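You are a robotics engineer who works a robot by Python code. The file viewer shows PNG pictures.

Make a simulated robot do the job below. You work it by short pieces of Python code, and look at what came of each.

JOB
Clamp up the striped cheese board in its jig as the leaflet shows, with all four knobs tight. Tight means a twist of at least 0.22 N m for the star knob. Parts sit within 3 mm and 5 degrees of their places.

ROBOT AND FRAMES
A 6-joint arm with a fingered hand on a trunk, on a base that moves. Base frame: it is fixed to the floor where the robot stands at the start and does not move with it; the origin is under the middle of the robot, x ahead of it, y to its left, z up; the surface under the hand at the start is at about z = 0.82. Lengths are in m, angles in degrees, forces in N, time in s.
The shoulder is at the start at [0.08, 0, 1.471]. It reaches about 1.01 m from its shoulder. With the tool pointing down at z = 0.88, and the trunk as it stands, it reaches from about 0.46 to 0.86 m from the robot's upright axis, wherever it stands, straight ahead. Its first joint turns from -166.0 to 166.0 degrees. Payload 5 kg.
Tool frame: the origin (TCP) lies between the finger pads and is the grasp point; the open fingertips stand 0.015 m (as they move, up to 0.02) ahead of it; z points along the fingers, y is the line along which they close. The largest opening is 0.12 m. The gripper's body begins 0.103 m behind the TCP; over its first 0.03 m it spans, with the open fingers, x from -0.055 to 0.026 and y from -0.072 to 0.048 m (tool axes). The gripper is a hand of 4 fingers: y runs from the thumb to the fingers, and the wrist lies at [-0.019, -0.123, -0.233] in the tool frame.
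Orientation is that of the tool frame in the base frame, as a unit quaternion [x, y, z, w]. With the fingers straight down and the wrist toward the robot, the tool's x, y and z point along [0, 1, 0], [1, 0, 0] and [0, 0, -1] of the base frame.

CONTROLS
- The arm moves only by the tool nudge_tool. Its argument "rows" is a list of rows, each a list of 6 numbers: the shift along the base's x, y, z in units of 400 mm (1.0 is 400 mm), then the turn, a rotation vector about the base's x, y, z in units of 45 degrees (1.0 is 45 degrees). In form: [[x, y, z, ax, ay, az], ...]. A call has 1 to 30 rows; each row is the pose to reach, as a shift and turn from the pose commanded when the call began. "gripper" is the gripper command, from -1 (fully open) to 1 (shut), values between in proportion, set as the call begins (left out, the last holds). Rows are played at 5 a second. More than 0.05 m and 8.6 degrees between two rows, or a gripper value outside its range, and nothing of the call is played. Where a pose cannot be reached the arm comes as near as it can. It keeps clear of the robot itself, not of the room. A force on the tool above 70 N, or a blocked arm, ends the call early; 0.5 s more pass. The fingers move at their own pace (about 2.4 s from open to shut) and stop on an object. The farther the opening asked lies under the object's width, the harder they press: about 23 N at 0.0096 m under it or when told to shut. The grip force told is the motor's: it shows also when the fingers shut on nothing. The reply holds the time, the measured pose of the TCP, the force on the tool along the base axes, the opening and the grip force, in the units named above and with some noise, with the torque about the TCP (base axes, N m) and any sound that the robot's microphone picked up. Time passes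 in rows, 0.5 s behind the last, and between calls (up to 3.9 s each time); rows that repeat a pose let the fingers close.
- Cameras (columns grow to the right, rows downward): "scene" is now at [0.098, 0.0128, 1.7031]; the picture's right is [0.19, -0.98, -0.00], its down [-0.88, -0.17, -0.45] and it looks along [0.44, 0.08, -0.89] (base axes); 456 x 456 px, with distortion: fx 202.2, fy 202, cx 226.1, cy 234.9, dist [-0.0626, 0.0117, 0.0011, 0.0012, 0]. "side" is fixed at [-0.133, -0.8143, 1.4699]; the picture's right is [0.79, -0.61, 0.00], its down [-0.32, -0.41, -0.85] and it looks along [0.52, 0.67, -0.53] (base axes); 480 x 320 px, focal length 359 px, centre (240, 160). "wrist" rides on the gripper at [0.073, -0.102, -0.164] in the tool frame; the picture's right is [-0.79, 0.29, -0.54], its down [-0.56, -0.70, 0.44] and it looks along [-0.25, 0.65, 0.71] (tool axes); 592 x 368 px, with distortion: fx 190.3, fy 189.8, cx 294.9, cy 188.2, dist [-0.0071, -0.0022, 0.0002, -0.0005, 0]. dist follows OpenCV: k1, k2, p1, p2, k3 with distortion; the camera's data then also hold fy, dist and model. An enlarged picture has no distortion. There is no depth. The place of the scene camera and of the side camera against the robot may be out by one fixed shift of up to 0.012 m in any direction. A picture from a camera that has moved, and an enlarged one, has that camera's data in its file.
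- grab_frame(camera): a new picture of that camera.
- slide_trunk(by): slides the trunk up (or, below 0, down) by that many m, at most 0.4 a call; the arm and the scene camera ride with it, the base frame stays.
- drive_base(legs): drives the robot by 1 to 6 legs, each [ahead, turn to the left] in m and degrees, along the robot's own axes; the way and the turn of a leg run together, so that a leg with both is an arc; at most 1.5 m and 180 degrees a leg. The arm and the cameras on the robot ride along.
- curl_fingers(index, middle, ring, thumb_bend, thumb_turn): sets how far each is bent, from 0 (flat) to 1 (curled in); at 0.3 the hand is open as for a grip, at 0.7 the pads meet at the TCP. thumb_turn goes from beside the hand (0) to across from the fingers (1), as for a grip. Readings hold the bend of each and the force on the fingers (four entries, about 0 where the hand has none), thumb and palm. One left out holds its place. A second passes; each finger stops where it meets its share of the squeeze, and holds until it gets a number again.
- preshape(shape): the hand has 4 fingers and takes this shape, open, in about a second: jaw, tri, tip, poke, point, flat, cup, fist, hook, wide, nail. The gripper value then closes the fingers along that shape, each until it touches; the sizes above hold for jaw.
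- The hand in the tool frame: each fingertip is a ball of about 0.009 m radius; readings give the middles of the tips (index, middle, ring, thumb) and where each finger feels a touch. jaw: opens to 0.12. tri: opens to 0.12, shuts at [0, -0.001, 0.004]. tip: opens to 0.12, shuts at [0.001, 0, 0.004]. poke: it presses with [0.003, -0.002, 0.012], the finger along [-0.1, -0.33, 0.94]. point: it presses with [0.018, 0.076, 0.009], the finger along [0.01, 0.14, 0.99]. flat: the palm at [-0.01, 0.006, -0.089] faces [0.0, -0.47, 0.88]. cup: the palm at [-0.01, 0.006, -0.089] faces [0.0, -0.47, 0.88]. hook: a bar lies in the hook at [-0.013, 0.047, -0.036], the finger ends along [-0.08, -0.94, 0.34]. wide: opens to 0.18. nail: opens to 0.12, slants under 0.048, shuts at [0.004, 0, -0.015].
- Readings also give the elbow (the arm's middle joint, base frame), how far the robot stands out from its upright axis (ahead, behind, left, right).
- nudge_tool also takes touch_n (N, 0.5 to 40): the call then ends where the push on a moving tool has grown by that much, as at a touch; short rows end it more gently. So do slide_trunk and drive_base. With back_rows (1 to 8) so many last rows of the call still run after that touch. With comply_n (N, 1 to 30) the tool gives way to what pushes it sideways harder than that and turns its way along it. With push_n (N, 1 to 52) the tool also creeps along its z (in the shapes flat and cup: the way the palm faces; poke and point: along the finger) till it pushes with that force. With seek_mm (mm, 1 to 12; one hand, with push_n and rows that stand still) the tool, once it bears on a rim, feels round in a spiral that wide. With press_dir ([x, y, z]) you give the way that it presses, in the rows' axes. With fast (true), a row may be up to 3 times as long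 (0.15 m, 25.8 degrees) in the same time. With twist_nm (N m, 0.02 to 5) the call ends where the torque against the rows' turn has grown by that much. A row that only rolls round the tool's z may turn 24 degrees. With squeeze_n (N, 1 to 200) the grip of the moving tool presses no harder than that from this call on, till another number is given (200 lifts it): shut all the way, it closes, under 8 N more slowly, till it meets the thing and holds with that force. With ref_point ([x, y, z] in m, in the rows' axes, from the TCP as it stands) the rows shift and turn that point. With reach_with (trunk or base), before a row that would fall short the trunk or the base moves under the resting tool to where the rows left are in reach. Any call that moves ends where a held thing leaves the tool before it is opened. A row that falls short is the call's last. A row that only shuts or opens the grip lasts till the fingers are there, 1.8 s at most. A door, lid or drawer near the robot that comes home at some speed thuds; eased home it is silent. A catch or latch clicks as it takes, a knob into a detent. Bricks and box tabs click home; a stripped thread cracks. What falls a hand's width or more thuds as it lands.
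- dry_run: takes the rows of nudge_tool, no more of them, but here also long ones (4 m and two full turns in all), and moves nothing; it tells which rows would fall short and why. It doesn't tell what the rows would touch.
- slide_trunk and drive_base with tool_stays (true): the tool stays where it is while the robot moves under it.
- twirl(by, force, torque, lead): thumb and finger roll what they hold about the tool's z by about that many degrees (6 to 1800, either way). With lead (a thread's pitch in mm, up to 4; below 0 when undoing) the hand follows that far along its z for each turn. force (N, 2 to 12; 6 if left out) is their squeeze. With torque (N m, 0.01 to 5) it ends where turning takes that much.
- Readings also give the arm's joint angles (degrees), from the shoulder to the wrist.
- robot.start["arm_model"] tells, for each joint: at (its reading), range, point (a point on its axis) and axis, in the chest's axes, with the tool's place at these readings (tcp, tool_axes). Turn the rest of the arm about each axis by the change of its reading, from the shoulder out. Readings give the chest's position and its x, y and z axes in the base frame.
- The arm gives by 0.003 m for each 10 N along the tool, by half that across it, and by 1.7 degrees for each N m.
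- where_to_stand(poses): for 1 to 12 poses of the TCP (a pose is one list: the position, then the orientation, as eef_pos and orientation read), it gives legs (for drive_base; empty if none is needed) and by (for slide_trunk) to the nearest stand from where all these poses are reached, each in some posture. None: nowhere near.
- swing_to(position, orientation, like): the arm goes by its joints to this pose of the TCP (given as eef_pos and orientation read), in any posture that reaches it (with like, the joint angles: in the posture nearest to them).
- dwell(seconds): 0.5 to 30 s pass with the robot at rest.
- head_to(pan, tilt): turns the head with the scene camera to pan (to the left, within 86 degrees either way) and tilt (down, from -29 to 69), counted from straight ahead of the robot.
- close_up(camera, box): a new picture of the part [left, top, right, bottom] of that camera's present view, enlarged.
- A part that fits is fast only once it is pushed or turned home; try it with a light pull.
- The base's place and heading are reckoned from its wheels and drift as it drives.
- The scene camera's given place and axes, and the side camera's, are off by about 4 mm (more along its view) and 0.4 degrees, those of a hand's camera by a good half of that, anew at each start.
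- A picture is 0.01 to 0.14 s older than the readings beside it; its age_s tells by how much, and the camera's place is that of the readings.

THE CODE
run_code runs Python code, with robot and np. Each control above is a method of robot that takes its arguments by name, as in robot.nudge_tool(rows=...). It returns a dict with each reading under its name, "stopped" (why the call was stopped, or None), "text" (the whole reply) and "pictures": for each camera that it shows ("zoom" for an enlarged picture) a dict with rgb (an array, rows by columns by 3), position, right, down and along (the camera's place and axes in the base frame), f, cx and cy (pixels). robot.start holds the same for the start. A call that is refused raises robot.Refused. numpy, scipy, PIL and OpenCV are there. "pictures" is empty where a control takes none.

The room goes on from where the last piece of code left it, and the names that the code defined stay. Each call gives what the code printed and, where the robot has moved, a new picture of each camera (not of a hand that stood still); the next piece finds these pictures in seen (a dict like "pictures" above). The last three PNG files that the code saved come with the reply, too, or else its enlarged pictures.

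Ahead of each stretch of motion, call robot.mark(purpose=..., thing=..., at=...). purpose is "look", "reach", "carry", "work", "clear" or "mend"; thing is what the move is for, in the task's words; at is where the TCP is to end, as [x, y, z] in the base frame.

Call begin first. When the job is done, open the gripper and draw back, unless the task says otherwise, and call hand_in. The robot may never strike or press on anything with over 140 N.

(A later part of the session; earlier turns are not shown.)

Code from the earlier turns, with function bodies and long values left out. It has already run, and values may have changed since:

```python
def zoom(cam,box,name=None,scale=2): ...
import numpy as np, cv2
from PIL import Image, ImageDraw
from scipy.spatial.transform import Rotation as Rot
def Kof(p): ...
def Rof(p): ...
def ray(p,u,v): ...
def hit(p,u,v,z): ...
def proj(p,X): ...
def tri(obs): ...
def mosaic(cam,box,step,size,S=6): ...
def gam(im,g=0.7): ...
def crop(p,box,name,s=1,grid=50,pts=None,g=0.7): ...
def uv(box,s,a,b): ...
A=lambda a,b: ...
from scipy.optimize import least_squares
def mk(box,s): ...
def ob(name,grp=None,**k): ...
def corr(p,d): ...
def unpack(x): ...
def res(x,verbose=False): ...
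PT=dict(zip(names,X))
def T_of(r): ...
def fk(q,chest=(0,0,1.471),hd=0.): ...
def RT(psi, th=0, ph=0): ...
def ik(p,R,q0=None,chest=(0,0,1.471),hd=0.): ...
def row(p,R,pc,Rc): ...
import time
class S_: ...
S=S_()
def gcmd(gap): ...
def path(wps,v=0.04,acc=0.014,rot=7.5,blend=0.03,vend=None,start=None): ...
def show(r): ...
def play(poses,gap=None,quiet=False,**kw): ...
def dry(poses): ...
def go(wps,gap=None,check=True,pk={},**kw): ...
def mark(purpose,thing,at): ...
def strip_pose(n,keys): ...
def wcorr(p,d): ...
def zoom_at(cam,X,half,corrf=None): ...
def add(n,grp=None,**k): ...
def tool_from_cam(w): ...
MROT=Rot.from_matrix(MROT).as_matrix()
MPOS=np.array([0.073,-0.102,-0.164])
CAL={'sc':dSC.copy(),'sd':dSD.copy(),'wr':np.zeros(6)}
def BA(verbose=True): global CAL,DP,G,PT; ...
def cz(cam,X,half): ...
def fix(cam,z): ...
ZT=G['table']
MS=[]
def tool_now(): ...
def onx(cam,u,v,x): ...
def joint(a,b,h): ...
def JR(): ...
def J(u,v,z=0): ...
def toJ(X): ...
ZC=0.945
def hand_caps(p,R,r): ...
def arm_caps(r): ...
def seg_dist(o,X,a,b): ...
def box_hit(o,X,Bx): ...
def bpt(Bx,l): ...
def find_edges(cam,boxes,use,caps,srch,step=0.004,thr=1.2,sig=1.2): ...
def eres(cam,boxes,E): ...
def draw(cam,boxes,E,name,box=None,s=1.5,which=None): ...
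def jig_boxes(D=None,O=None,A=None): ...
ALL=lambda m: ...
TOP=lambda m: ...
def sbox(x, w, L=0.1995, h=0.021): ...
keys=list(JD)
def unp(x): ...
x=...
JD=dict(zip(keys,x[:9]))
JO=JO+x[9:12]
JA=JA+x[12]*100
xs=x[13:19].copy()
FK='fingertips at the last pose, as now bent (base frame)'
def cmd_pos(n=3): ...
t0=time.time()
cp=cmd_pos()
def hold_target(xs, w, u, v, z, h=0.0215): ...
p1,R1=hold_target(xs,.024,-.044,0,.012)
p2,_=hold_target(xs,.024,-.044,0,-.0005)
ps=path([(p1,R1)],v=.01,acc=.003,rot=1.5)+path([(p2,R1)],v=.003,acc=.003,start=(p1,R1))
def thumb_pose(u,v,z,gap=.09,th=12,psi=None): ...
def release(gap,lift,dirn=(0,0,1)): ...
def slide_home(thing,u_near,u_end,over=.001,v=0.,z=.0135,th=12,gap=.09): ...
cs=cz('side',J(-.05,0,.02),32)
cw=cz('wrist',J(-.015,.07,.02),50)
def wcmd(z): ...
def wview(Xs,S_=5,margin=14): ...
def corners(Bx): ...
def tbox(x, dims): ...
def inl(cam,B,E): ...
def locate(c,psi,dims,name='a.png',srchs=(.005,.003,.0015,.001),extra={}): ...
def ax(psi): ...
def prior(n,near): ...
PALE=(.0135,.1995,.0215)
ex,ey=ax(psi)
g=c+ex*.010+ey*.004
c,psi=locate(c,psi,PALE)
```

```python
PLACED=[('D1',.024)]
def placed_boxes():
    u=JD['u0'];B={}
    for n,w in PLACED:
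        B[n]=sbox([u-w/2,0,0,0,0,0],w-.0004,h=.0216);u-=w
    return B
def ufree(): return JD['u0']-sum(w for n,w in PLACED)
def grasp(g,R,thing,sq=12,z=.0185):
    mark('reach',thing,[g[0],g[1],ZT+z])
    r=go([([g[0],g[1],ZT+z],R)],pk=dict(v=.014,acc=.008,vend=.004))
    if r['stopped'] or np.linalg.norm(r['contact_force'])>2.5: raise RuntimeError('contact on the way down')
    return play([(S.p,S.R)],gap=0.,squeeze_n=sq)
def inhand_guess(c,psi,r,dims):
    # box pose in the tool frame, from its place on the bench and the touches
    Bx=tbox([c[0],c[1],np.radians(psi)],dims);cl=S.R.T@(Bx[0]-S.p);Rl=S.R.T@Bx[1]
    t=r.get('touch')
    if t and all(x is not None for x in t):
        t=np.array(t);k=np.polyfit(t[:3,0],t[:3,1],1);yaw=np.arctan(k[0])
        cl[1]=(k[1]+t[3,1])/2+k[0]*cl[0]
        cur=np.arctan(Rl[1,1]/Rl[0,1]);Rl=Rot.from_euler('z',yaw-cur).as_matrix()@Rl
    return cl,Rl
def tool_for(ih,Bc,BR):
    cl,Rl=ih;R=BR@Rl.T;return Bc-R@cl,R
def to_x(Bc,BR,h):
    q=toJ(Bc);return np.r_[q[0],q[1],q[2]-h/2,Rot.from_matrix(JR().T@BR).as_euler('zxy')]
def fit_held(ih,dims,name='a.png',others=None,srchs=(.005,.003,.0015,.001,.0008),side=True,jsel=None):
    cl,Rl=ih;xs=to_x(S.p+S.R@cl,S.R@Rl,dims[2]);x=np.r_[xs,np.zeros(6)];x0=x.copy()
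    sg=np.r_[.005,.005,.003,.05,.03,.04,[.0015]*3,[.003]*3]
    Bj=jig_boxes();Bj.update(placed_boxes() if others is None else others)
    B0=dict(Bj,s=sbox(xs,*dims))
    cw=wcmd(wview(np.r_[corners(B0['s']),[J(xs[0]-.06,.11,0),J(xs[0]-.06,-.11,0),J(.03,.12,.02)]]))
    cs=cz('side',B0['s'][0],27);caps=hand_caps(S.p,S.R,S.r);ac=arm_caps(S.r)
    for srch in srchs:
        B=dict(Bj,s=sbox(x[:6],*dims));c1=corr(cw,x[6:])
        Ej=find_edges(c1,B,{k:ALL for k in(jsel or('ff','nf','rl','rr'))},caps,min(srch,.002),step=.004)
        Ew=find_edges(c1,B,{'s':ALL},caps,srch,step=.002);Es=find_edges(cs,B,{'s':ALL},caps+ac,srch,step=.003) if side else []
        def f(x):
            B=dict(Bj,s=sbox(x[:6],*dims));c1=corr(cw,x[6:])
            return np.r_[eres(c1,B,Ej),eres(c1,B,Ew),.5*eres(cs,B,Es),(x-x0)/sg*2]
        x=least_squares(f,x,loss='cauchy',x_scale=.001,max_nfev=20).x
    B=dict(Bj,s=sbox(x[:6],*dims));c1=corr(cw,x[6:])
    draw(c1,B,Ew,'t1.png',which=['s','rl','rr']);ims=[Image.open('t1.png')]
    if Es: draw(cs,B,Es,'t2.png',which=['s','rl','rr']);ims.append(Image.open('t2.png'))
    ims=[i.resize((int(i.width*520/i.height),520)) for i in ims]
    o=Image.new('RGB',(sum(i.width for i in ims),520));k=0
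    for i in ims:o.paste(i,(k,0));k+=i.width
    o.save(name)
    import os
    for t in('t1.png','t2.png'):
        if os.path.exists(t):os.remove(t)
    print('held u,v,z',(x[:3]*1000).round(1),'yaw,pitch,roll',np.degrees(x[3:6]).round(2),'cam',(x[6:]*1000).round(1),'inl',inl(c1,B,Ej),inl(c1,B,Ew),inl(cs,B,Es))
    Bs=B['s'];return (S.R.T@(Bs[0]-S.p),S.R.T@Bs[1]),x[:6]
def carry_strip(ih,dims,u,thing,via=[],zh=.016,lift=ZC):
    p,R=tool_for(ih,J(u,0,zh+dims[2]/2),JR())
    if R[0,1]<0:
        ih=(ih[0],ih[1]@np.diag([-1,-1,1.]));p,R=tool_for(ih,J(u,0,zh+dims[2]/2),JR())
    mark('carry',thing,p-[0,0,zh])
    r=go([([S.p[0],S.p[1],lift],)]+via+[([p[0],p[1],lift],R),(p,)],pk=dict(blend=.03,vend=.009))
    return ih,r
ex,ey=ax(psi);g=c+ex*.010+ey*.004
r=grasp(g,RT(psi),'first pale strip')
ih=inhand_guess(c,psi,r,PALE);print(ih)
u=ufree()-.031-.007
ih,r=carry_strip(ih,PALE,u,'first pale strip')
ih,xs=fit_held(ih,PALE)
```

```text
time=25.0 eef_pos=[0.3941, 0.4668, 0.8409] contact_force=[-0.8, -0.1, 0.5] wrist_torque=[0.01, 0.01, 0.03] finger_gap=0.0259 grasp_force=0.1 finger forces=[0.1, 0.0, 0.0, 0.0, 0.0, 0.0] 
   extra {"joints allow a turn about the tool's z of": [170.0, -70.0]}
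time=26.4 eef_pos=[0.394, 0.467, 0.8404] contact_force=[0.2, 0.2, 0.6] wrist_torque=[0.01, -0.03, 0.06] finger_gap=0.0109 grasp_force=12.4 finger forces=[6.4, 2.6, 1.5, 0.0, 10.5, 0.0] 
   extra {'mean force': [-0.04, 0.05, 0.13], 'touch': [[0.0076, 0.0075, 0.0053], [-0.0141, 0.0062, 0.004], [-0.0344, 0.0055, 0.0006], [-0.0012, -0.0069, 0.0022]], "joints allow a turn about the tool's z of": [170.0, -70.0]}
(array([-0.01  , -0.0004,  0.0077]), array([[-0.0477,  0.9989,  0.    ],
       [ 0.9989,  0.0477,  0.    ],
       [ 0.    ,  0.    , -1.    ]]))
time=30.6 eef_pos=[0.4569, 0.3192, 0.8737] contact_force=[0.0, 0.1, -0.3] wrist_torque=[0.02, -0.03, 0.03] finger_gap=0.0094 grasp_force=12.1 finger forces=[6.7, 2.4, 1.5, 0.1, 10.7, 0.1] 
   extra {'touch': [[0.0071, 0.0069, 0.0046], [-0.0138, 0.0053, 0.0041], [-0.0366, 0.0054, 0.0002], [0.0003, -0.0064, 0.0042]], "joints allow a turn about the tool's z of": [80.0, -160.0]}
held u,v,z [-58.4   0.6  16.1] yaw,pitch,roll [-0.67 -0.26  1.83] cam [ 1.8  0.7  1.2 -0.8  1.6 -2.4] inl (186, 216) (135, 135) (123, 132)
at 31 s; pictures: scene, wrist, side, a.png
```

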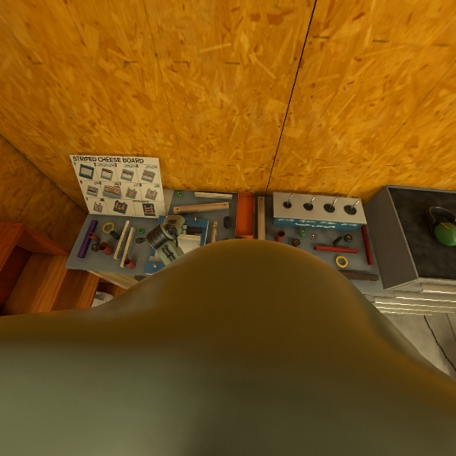

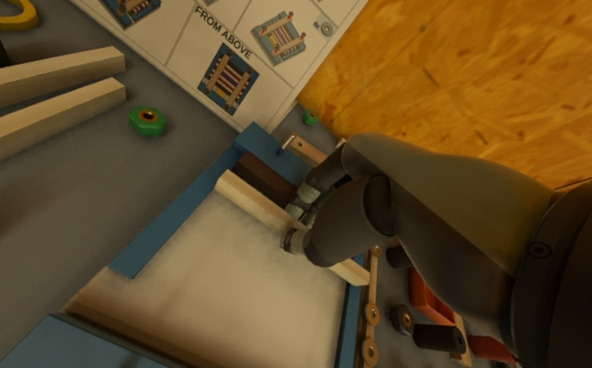

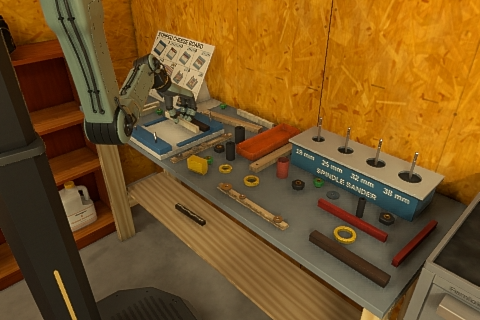

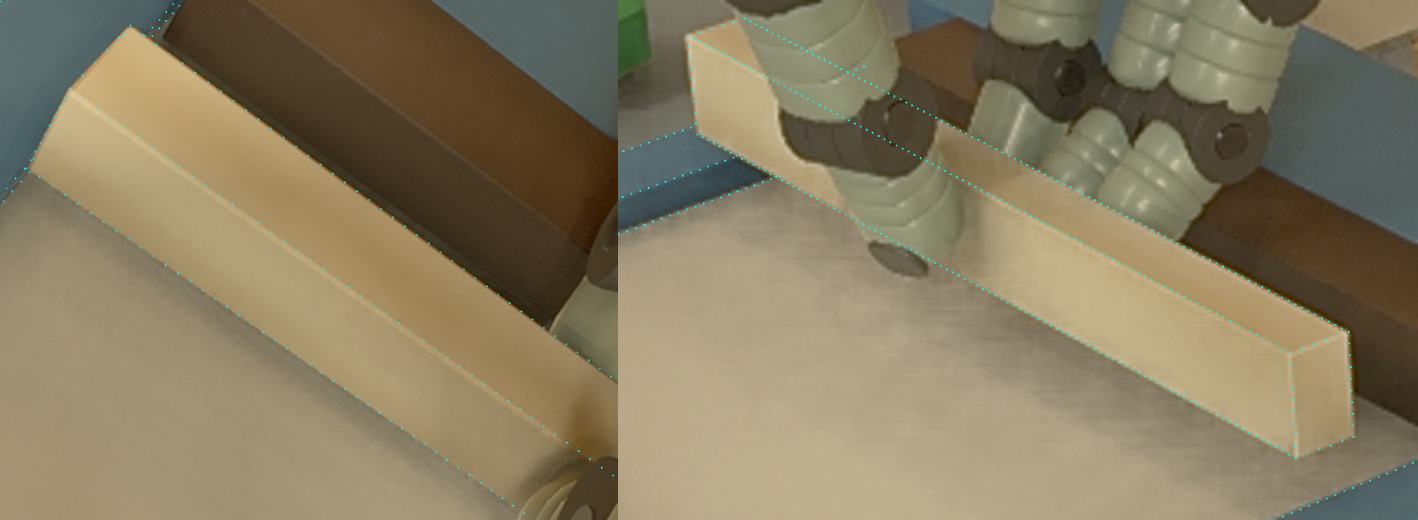

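```python
def set_down(ih,dims,u,thing,press=.0005,v=0.,zmid=.012):
    p1,R1=tool_for(ih,J(u,v,zmid+dims[2]/2),JR());p2=p1-[0,0,zmid+press]
    mark('carry',thing,p2)
    ps=path([(p1,R1)],v=.01,acc=.003,rot=1.5)+path([(p2,R1)],v=.0035,acc=.0035,start=(p1,R1))
    r=play(ps,touch_n=3)
    if r['stopped']: S.p=cmd_pos();print('cmd now',S.p,'aim',p2)
    return r
def check_jig(name='a.png'):
    cs=cz('side',J(ufree(),0,.02),30);cw=cz('wrist',J(ufree()+.01,.075,.02),45)
    a=Image.fromarray(gam(cs['rgb'])).resize((780,520));b=Image.fromarray(gam(cw['rgb'])).resize((836,520))
    o=Image.new('RGB',(1616,520));o.paste(a,(0,0));o.paste(b,(780,0));o.save(name)
def finish_strip(ih,dims,u,name,w,thing,**kw):
    r=set_down(ih,dims,u,thing)
    if r['stopped'] or r['contact_force'][2]>3: raise RuntimeError('did not go down freely')
    mark('work',thing,thumb_pose(ufree()-w-.009,0,.0135)[0])
    release(w+.006,.024)
    r=slide_home(thing,u-w/2,ufree()-w,**kw);PLACED.append((name,w));check_jig()
finish_strip(ih,PALE,u,'M3',.014,'first pale strip')
```

```text
time=32.9 eef_pos=[0.4537, 0.3176, 0.8609] contact_force=[-0.7, 0.1, -0.1] wrist_torque=[-0.01, 0.0, 0.03] finger_gap=0.0091 grasp_force=12.3 finger forces=[6.4, 2.9, 1.3, 0.1, 10.7, 0.1] STOP:stopped in row 8: the force on the tool changed by as much as was asked; the commanded pose now lies on the row's line, as far along as the tool got
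   extra {'touch': [[0.0075, 0.0072, 0.0047], [-0.0142, 0.0058, 0.0036], [-0.035, 0.0053, -0.0002], [0.0007, -0.0072, 0.0044]], "joints allow a turn about the tool's z of": [80.0, -170.0], 'stopped in row 8': "the force on the tool changed by as much as was asked; the commanded pose now lies on the row's line, as far along as the tool got"}
cmd now [0.4535 0.3181 0.8598] aim [0.4534 0.3182 0.8566]
Traceback (most recent call last):
  File "code36", line 19, in <module>
    finish_strip(ih,PALE,u,'M3',.014,'first pale strip')
    ~~~~~~~~~~~~^^^^^^^^^^^^^^^^^^^^^^^^^^^^^^^^^^^^^^^^
  File "code36", line 15, in finish_strip
    if r['stopped'] or r['contact_force'][2]>3: raise RuntimeError('did not go down freely')
                                                ^^^^^^^^^^^^^^^^^^^^^^^^^^^^^^^^^^^^^^^^^^^^
RuntimeError: did not go down freely
at 33 s; pictures: scene, wrist, side
```

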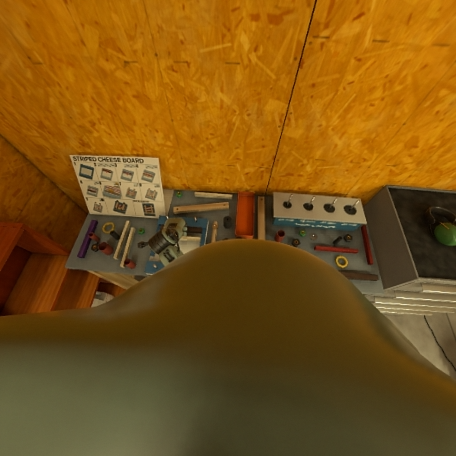

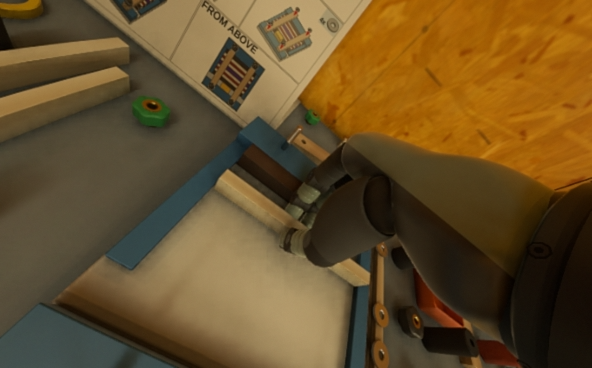

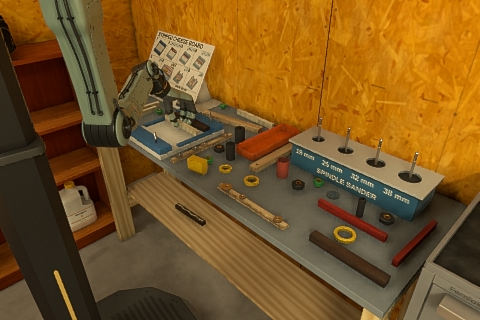

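```python
tool_now()
ih2,xs=fit_held(ih,PALE)
cw=cz('wrist',J(u,.1,.005),22);crop(cw,[0,0,592,368],'b.png',1.2,0)
cw=cz('wrist',J(u,-.1,.005),22);crop(cw,[0,0,592,368],'c.png',1.2,0)
```

```text
cam-cmd [0.2 0.7 0. ] eef-cmd [ 0.2 -0.5  1.1] rot [ 0.07 -0.08 -0.09]
held u,v,z [-59.1   0.2   1.7] yaw,pitch,roll [-0.29 -0.4   0.5 ] cam [ 3.1  0.2  2.4  2.4  6.4 -0.9] inl (199, 206) (135, 135) (100, 120)
at 33 s; pictures: a.png, b.png, c.png
```

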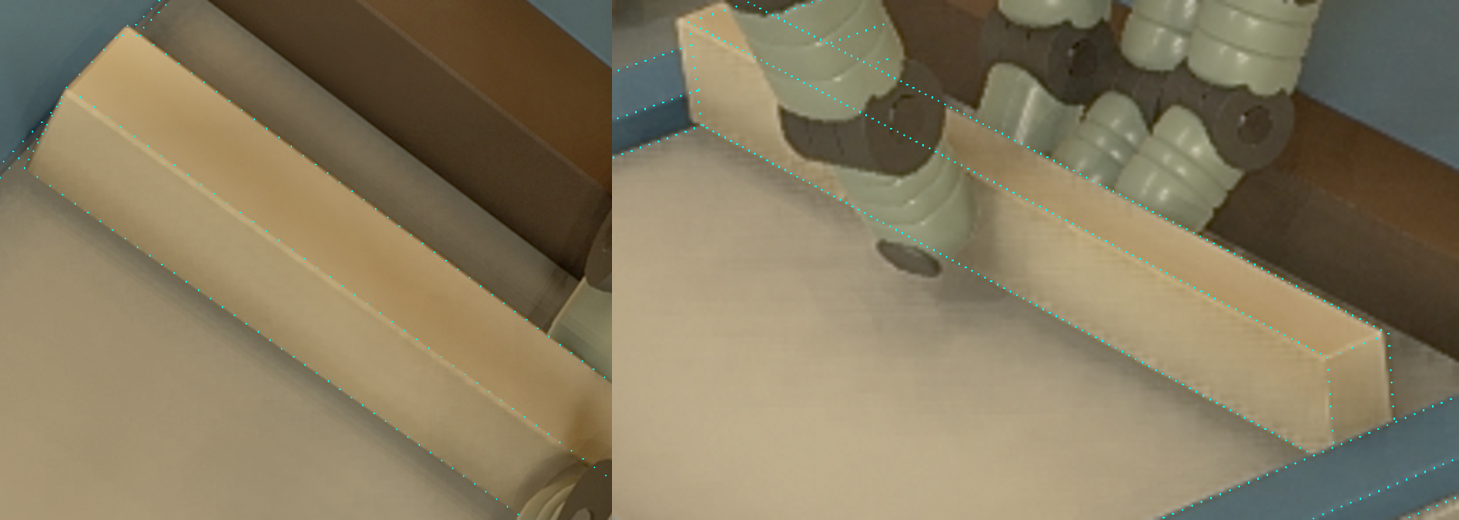

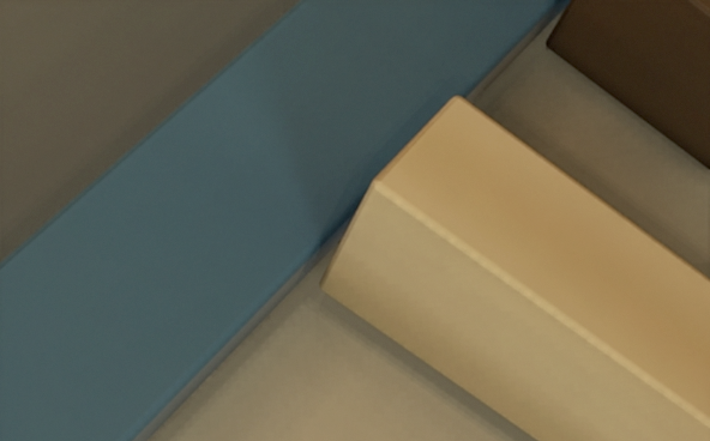

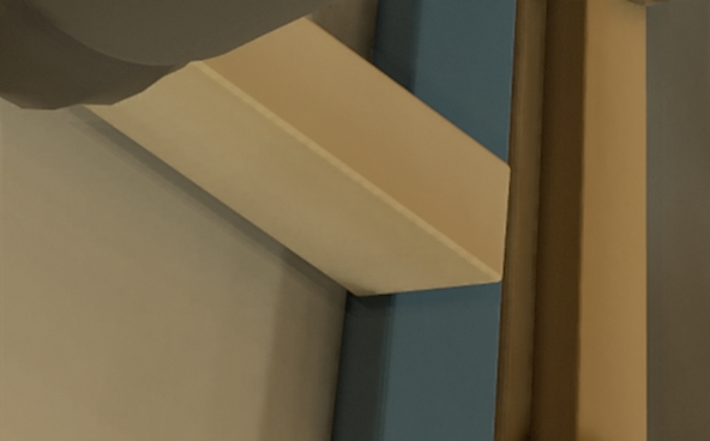

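```python
r=play([(S.p-[0,0,.0025],S.R)])
def push_home(u,name,w,thing,**kw):
    mark('work',thing,thumb_pose(ufree()-w-.009,0,.0135)[0])
    release(w+.006,.024)
    r=slide_home(thing,u-w/2,ufree()-w,**kw);PLACED.append((name,w));check_jig()
push_home(u,'M3',.014,'first pale strip')
def set_down(ih,dims,u,thing,press=.0003,v=0.,zmid=.012):
    p1,R1=tool_for(ih,J(u,v,zmid+dims[2]/2),JR());p2=p1-[0,0,zmid+press]
    mark('carry',thing,p2)
    ps=path([(p1,R1)],v=.01,acc=.003,rot=1.5)+path([(p2,R1)],v=.0035,acc=.0035,start=(p1,R1))
    r=play(ps,touch_n=5)
    if r['stopped']: S.p=cmd_pos();print('cmd now',S.p,'aim',p2)
    return r
def finish_strip(ih,dims,u,name,w,thing,**kw):
    r=set_down(ih,dims,u,thing)
    if r['stopped'] or r['contact_force'][2]>3 or np.abs(r['wrist_torque'][:2]).max()>.1: raise RuntimeError('did not go down freely')
    push_home(u,name,w,thing,**kw)
```

```text
time=33.6 eef_pos=[0.454, 0.3179, 0.858] contact_force=[-1.8, -0.3, 1.8] wrist_torque=[-0.06, -0.13, -0.02] finger_gap=0.0091 grasp_force=12.0 finger forces=[6.1, 7.8, 1.0, 0.0, 11.1, 0.1] 
   extra {'touch': [[0.0081, 0.0074, 0.0053], [-0.0158, 0.0381, 0.0], [-0.0349, 0.0042, -0.0001], [0.0002, -0.0065, 0.0036]], "joints allow a turn about the tool's z of": [90.0, -170.0]}
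time=36.4 eef_pos=[0.454, 0.319, 0.8819] contact_force=[-0.3, -0.4, -0.7] wrist_torque=[-0.02, -0.01, -0.01] finger_gap=0.0216 grasp_force=0.0 finger forces=[0.1, 0.0, 0.0, 0.0, 0.0, 0.1] 
   extra {"joints allow a turn about the tool's z of": [80.0, -150.0]}
time=39.7 eef_pos=[0.5248, 0.3165, 0.8673] contact_force=[-1.6, -0.1, 0.0] wrist_torque=[-0.04, 0.04, 0.02] finger_gap=0.0898 grasp_force=0.0 finger forces=[0.0, 0.1, 0.0, 0.0, 1.6, 0.0] 
   extra {'touch': [None, None, None, [0.0002, -0.0485, 0.0053]], "joints allow a turn about the tool's z of": [130.0, -200.0]}
6 9 [[0.0066, 0.0538, 0.0056], [-0.0137, 0.054, 0.0048], [-0.0342, 0.0548, -0.0003], [0.0001, -0.0569, 0.0033]] thumb [-46.6   0.1  13.7]
at 40 s; pictures: scene, wrist, side, a.png
```

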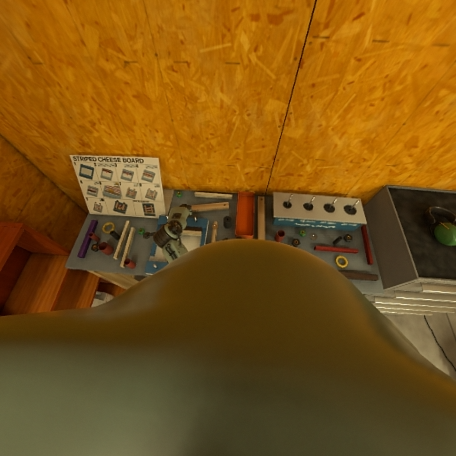

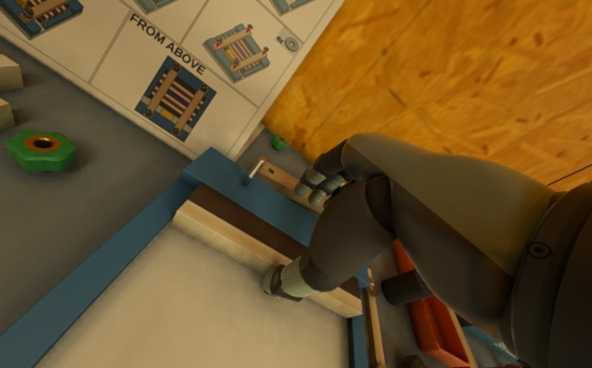

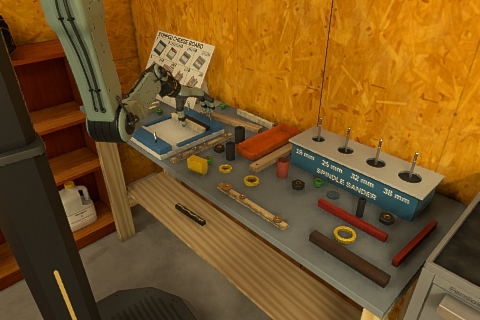

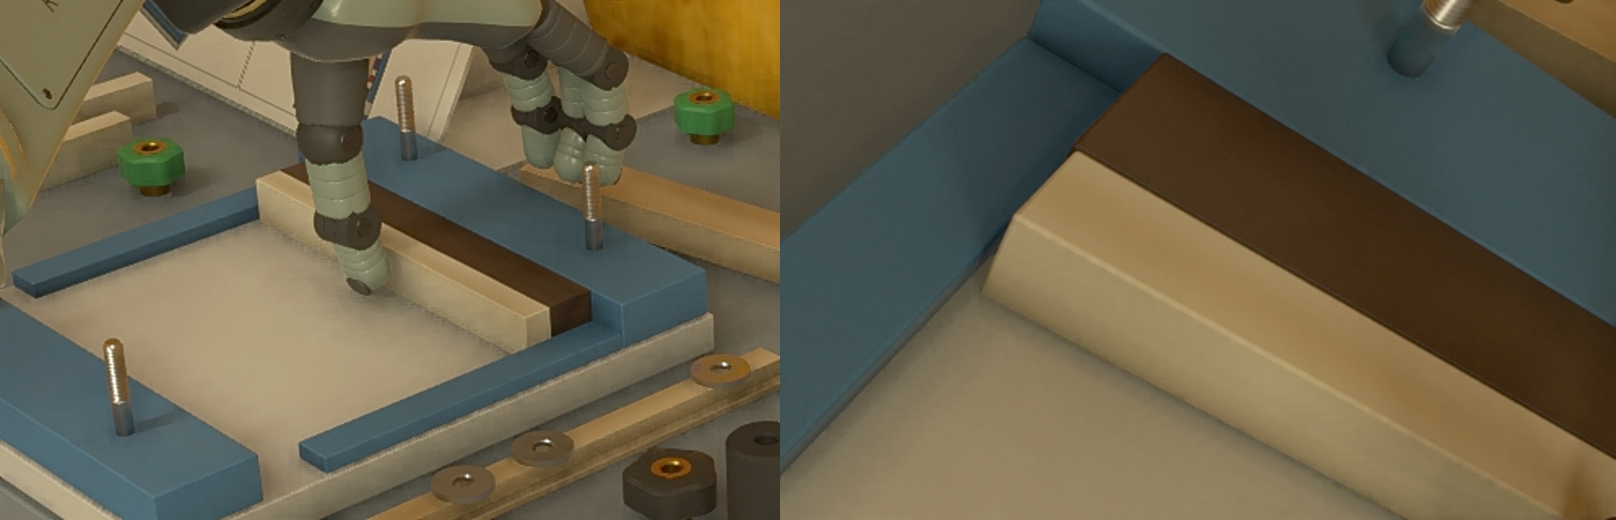

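```python
def leave(): return [(S.p+JR()@[-.012,0,.02],),(S.p+JR()@[-.025,0,.07],RT(JA,7))]
c,psi=prior('R1',0);ex,ey=ax(psi);g=c+ex*.060;print(c,psi,g)
mark('reach','first red strip',[g[0],g[1],ZT+.0195])
r=go(leave()+[([.52,0,.95],RT(7,2)),([g[0],g[1],.945],RT(psi+3)),([g[0],g[1],ZT+.06],)],gap=.03,pk=dict(blend=.025))
tool_now();c,psi=locate(c,psi,PALE)
cs=cz('side',S.p,40);crop(cs,[0,0,480,320],'b.png',1.8,0)
```

```text
[ 0.5405 -0.4216  0.8424] 5.530458192704387 [ 0.5347 -0.3619  0.8424]
time=44.6 eef_pos=[0.535, -0.3628, 0.8816] contact_force=[0.8, 0.9, 0.6] wrist_torque=[0.03, 0.02, 0.0] finger_gap=0.0297 grasp_force=0.1 finger forces=[0.1, 0.0, 0.0, 0.0, 0.0, 0.0] 
   extra {"joints allow a turn about the tool's z of": [180.0, -60.0]}
cam-cmd [ 2.  -1.2 -0.6] eef-cmd [ 0.3 -0.9  0.2] rot [ 0.23  0.02 -0.54]
located [ 0.5387 -0.4207] 6.05 shift mm [-1.8  0.9] inliers (63, 65)
at 45 s; pictures: scene, wrist, side, a.png, b.png
```

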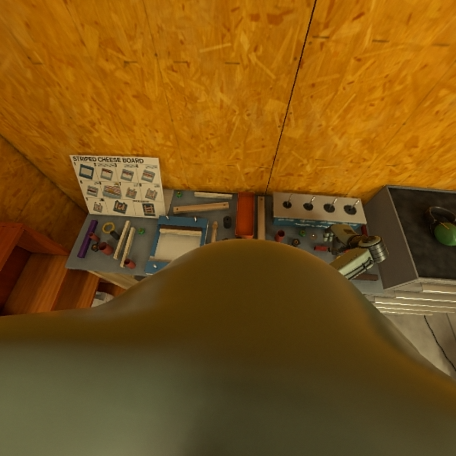

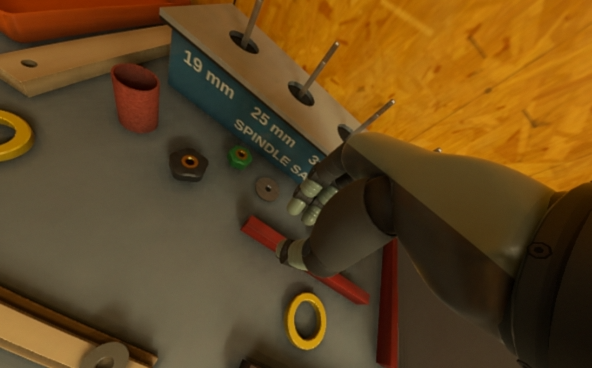

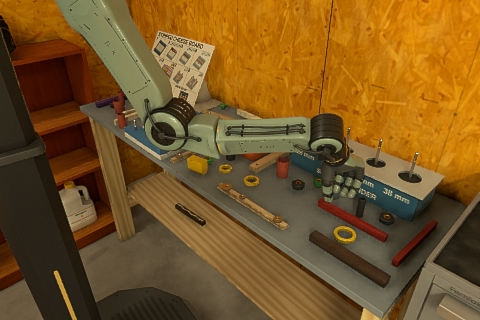

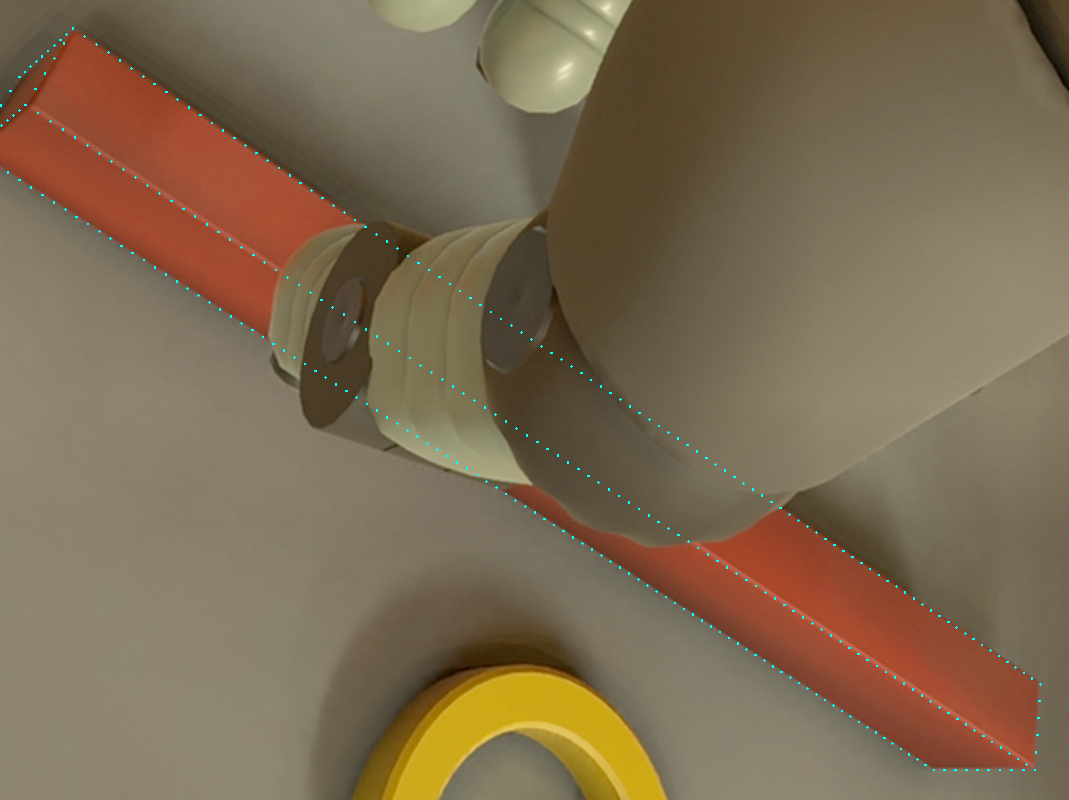

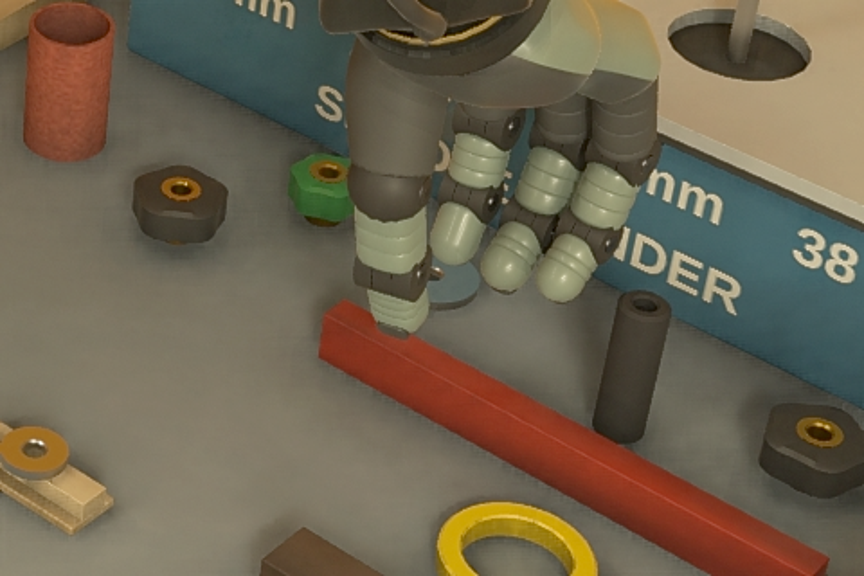

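```python
ex,ey=ax(psi);g=c+ex*.058
r=grasp(g,RT(psi+2.5),'first red strip',sq=14,z=.019)
ih=inhand_guess(c,psi,r,PALE);print(ih)
u=ufree()-.037-.007
ih,r=carry_strip(ih,PALE,u,'first red strip',via=[([.52,0.03,.955],RT(8))],lift=.95,zh=.018)
ih,xs=fit_held(ih,PALE)
```

```text
time=46.0 eef_pos=[0.5342, -0.3644, 0.8403] contact_force=[0.0, 0.0, 0.5] wrist_torque=[-0.01, 0.03, -0.02] finger_gap=0.0297 grasp_force=0.0 finger forces=[0.0, 0.0, 0.1, 0.1, 0.0, 0.1] 
   extra {"joints allow a turn about the tool's z of": [160.0, -50.0]}
time=47.3 eef_pos=[0.5338, -0.3643, 0.8403] contact_force=[0.7, 0.2, -0.4] wrist_torque=[0.01, 0.0, 0.01] finger_gap=0.0104 grasp_force=13.9 finger forces=[4.5, 2.4, 1.3, 0.0, 8.0, 0.0] 
   extra {'mean force': [-0.16, 0.11, 0.32], 'touch': [[0.008, 0.0065, 0.0052], [-0.0142, 0.0036, 0.0048], [-0.0342, 0.002, -0.0003], [0.0005, -0.0092, 0.0034]], "joints allow a turn about the tool's z of": [160.0, -50.0]}
(array([-0.0579, -0.0081,  0.0082]), array([[-0.1065,  0.9943,  0.    ],
       [ 0.9943,  0.1065,  0.    ],
       [ 0.    ,  0.    , -1.    ]]))
time=53.0 eef_pos=[0.4321, 0.3642, 0.8751] contact_force=[-0.1, 0.7, -0.8] wrist_torque=[0.0, 0.04, -0.03] finger_gap=0.0078 grasp_force=13.9 finger forces=[7.6, 4.1, 1.6, 0.0, 13.3, 0.1] 
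   extra {'touch': [[0.0081, 0.0077, 0.0045], [-0.0133, 0.0049, 0.0052], [-0.0344, 0.0019, -0.0003], [0.0002, -0.0082, 0.0031]], "joints allow a turn about the tool's z of": [80.0, -170.0]}
held u,v,z [-81.3  -1.3  15.5] yaw,pitch,roll [-1.58  1.47  3.29] cam [-0.6 -2.5  1.6 10.7 -1.1 -6.2] inl (224, 242) (151, 152) (148, 167)
at 53 s; pictures: scene, wrist, side, a.png
```

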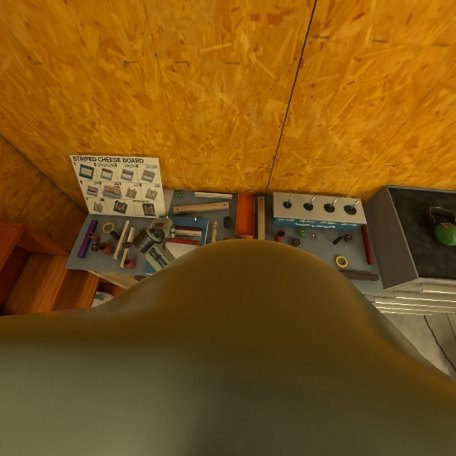

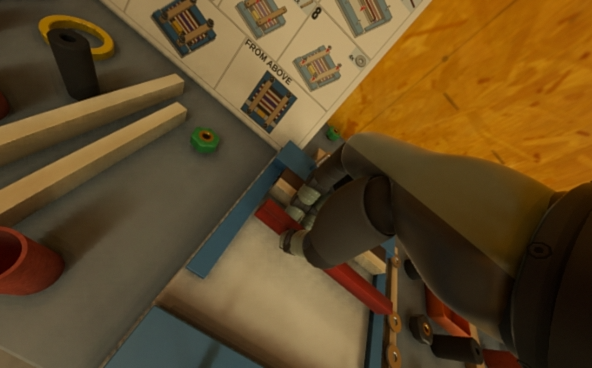

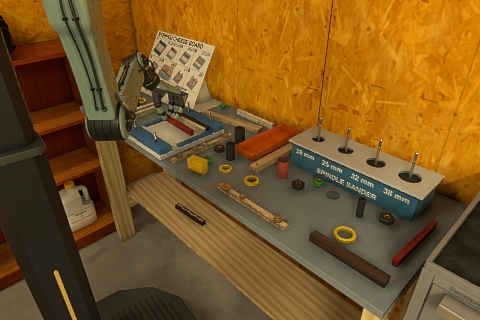

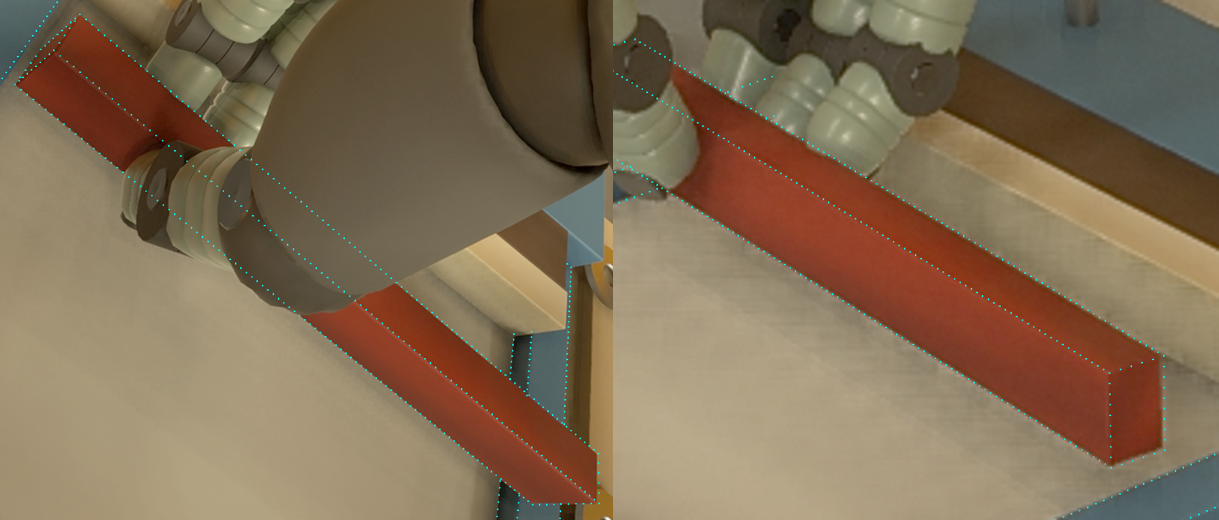

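```python
tool_now()
for m in MS: print(((m[0]-m[4])*1000).round(1),((m[2]-m[4])*1000).round(1),np.degrees(Rot.from_matrix(m[1]@m[5].T).as_rotvec()).round(2),np.degrees(Rot.from_matrix(m[3]@m[5].T).as_rotvec()).round(2))
print(cmd_pos(),S.p)
q,e=ik(S.p,S.R,np.radians(S.r['joint angles']),S.r['chest position']);print(np.degrees(q).round(2),S.r['joint angles'],S.r['chest position'],S.r['chest axes'])
```

```text
cam-cmd [-0.7  0.5  0.1] eef-cmd [-0.7 -1.3 -0.7] rot [ 0.35  0.19 -0.5 ]
[ 1.5  1.9 -0.7] [ 0.   0.8 -0.6] [ 0.01 -0.    0.02] [-0.09  0.07 -0.09]
[-0.5  0.6 -0.8] [ 0.2 -0.3  0.6] [-0.09 -0.04  0.06] [-0.16 -0.02  0.04]
[-0.2  0.5 -0.9] [ 0.4 -0.4  0.6] [-0.1  -0.04  0.1 ] [-0.16 -0.02  0.04]
[ 0.4 -1.8 -0. ] [ 0.3 -1.1 -0.9] [ 0.24 -0.03 -0.17] [ 0.25 -0.07 -0.07]
[-0.  -0.2  1.8] [-0.5 -0.1 -0.2] [ 0.36 -0.09 -0.03] [0.19 0.01 0.02]
[-0.2  0.6 -1.2] [ 0.9 -0.1 -1.1] [0.1  0.25 0.08] [-0.01  0.11  0.02]
[0.2 0.7 0. ] [ 0.2 -0.5  1.1] [ 0.07 -0.08 -0.09] [0. 0. 0.]
[ 2.  -1.2 -0.6] [ 0.3 -0.9  0.2] [ 0.23  0.02 -0.54] [ 0.16  0.01 -0.5 ]
[-0.7  0.5  0.1] [-0.7 -1.3 -0.7] [ 0.35  0.19 -0.5 ] [ 0.23  0.11 -0.51]
[0.4327 0.3655 0.8756] [0.4328 0.3655 0.8758]
[-53.77   2.94   0.   100.73 -24.45 -75.7   41.97] [-53.6, 2.9, 0.0, 100.8, -24.4, -75.9, 42.4] [0.0009, -0.0009, 1.4706] [[1.0, 0.0, 0.0], [0.0, 1.0, 0.0], [0.0, 0.0, 1.0]]
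at 53 s; pictures: scene, wrist, side
```

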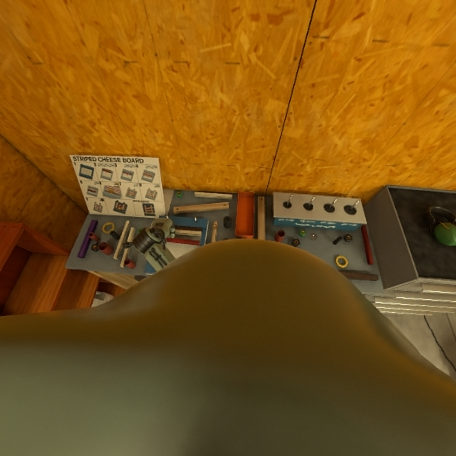

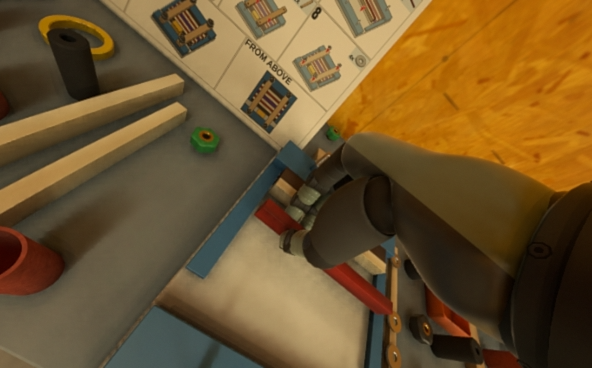

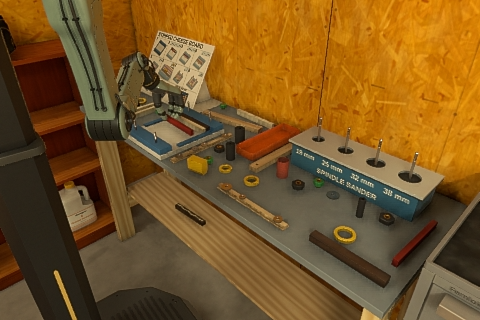

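```python
def finish_strip(ih,dims,u,name,w,thing,v=0.,**kw):
    r=set_down(ih,dims,u,thing,v=v)
    if r['stopped'] or r['contact_force'][2]>3 or np.abs(r['wrist_torque'][:2]).max()>.15: raise RuntimeError('did not go down freely')
    push_home(u,name,w,thing,**kw)
finish_strip(ih,PALE,u,'R1',.014,'first red strip',v=-.0004)
```

```text
time=55.1 eef_pos=[0.432, 0.3668, 0.8596] contact_force=[0.2, -0.6, 0.2] wrist_torque=[0.0, 0.0, 0.03] finger_gap=0.0078 grasp_force=14.4 finger forces=[8.0, 3.6, 1.8, 0.0, 13.3, 0.0] 
   extra {'touch': [[0.0081, 0.0071, 0.005], [-0.0133, 0.004, 0.0057], [-0.0349, 0.0015, -0.0002], [-0.0002, -0.0076, 0.003]], "joints allow a turn about the tool's z of": [90.0, -200.0]}
time=57.2 eef_pos=[0.4317, 0.3666, 0.8826] contact_force=[-1.0, 0.1, 0.0] wrist_torque=[-0.02, -0.02, -0.03] finger_gap=0.0202 grasp_force=0.1 finger forces=[0.1, 0.0, 0.0, 0.0, 0.0, 0.1] 
   extra {"joints allow a turn about the tool's z of": [80.0, -160.0]}
time=61.2 eef_pos=[0.5111, 0.3161, 0.8668] contact_force=[-0.4, -0.2, 0.7] wrist_torque=[-0.03, 0.09, 0.02] finger_gap=0.0915 grasp_force=0.0 finger forces=[0.0, 0.0, 0.1, 0.0, 1.3, 0.1] 
   extra {'touch': [None, None, None, [-0.0001, -0.0484, 0.0049]], "joints allow a turn about the tool's z of": [130.0, -200.0]}
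8 10 [[0.0088, 0.0544, 0.0046], [-0.0148, 0.0536, 0.004], [-0.0365, 0.0543, 0.0003], [-0.0009, -0.0561, 0.0026]] thumb [-60.   -0.9  14.6]
at 61 s; pictures: scene, wrist, side, a.png
```

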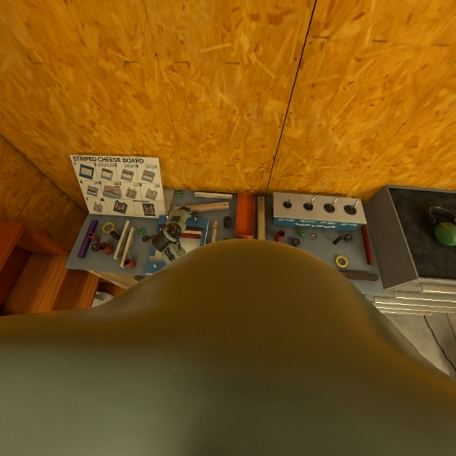

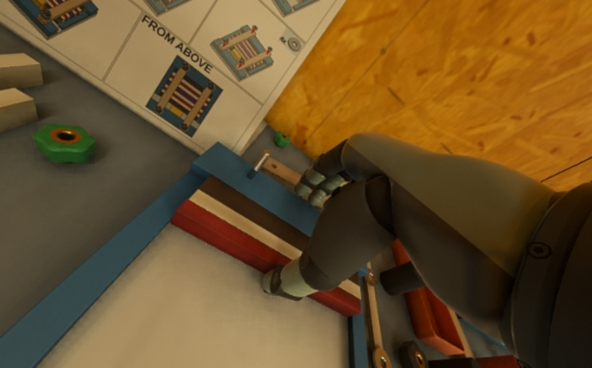

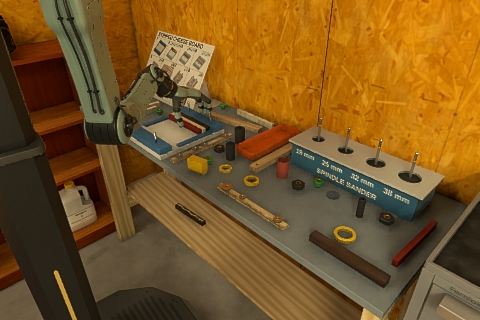

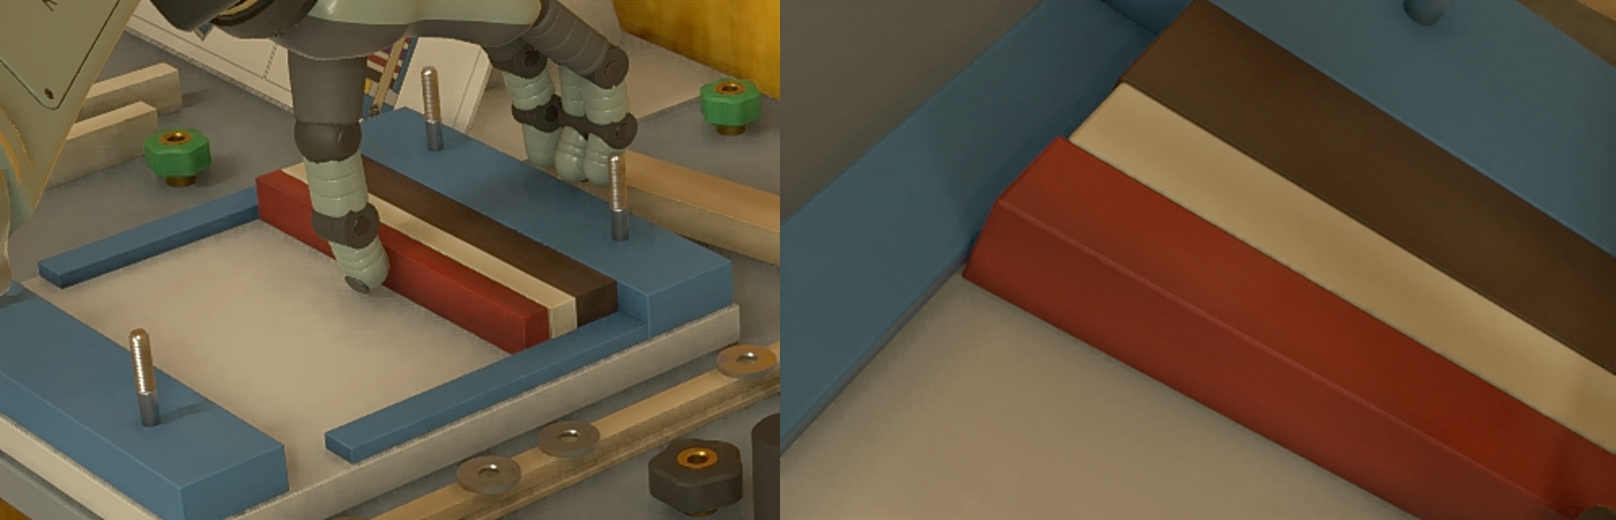

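```python
c,psi=prior('M2',90);ex,ey=ax(psi);g=c-ey*.002;print(c,psi,g)
mark('reach','second pale strip',[g[0],g[1],ZT+.019])
r=go(leave()+[([g[0],g[1],.925],RT(psi))],pk=dict(blend=.025))
r=robot.preshape(shape='tip');S.r=r;show(r);print(r['fingertips'],r['bend'])
r=go([([g[0],g[1],.905],)],gap=.021,pk=dict(v=.004,acc=.004));print(r['fingertips'],r['bend'])
tool_now();c,psi=locate(c,psi,PALE)
c1,psi1=prior('M1',90);c1,psi1=locate(c1,psi1,PALE,name='b.png')
```

```text
[0.3755 0.5444 0.8425] 97.95294019470231 [0.3758 0.5425 0.8425]
time=65.0 eef_pos=[0.3752, 0.5435, 0.9245] contact_force=[0.0, 0.2, -0.5] wrist_torque=[0.01, 0.01, 0.0] finger_gap=0.0905 grasp_force=0.0 finger forces=[0.0, 0.0, 0.0, 0.0, 0.0, 0.0] 
   extra {"joints allow a turn about the tool's z of": [160.0, -70.0]}
time=65.9 eef_pos=[0.375, 0.5435, 0.9244] contact_force=[0.1, 0.1, -0.4] wrist_torque=[-0.03, 0.01, 0.0] finger_gap=0.1152 grasp_force=0.1 finger forces=[0.0, 0.0, 0.0, 0.0, 0.0, 0.0] 
[[-0.0007, 0.0686, 0.0024], [-0.0117, -0.0038, -0.05], [-0.0331, -0.0079, -0.0641], [0.0005, -0.0691, 0.0021]] [0.3, 0.9, 0.94, 0.33, 0.97]
time=67.4 eef_pos=[0.3761, 0.5422, 0.9043] contact_force=[-1.0, 0.2, 0.6] wrist_torque=[0.0, 0.0, -0.01] finger_gap=0.0363 grasp_force=2.8 finger forces=[0.1, 0.0, 0.0, 0.1, 0.1, 0.0] 
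   extra {"joints allow a turn about the tool's z of": [150.0, -60.0]}
[[0.0014, 0.0275, 0.004], [-0.0117, -0.0038, -0.056], [-0.0329, -0.0076, -0.0649], [-0.0003, -0.0282, 0.0043]] [0.57, 0.93, 0.95, 0.54, 1.0]
cam-cmd [-0.9  1.6 -0.6] eef-cmd [ 0.3 -0.3 -0.7] rot [-0.04  0.23 -0.15]
located [0.3742 0.5447] 98.13 shift mm [-1.4  0.2] inliers (115, 115)
located [0.4054 0.5883] 95.44 shift mm [-2.   0.3] inliers (112, 112)
at 68 s; pictures: scene, wrist, side, a.png, b.png
```

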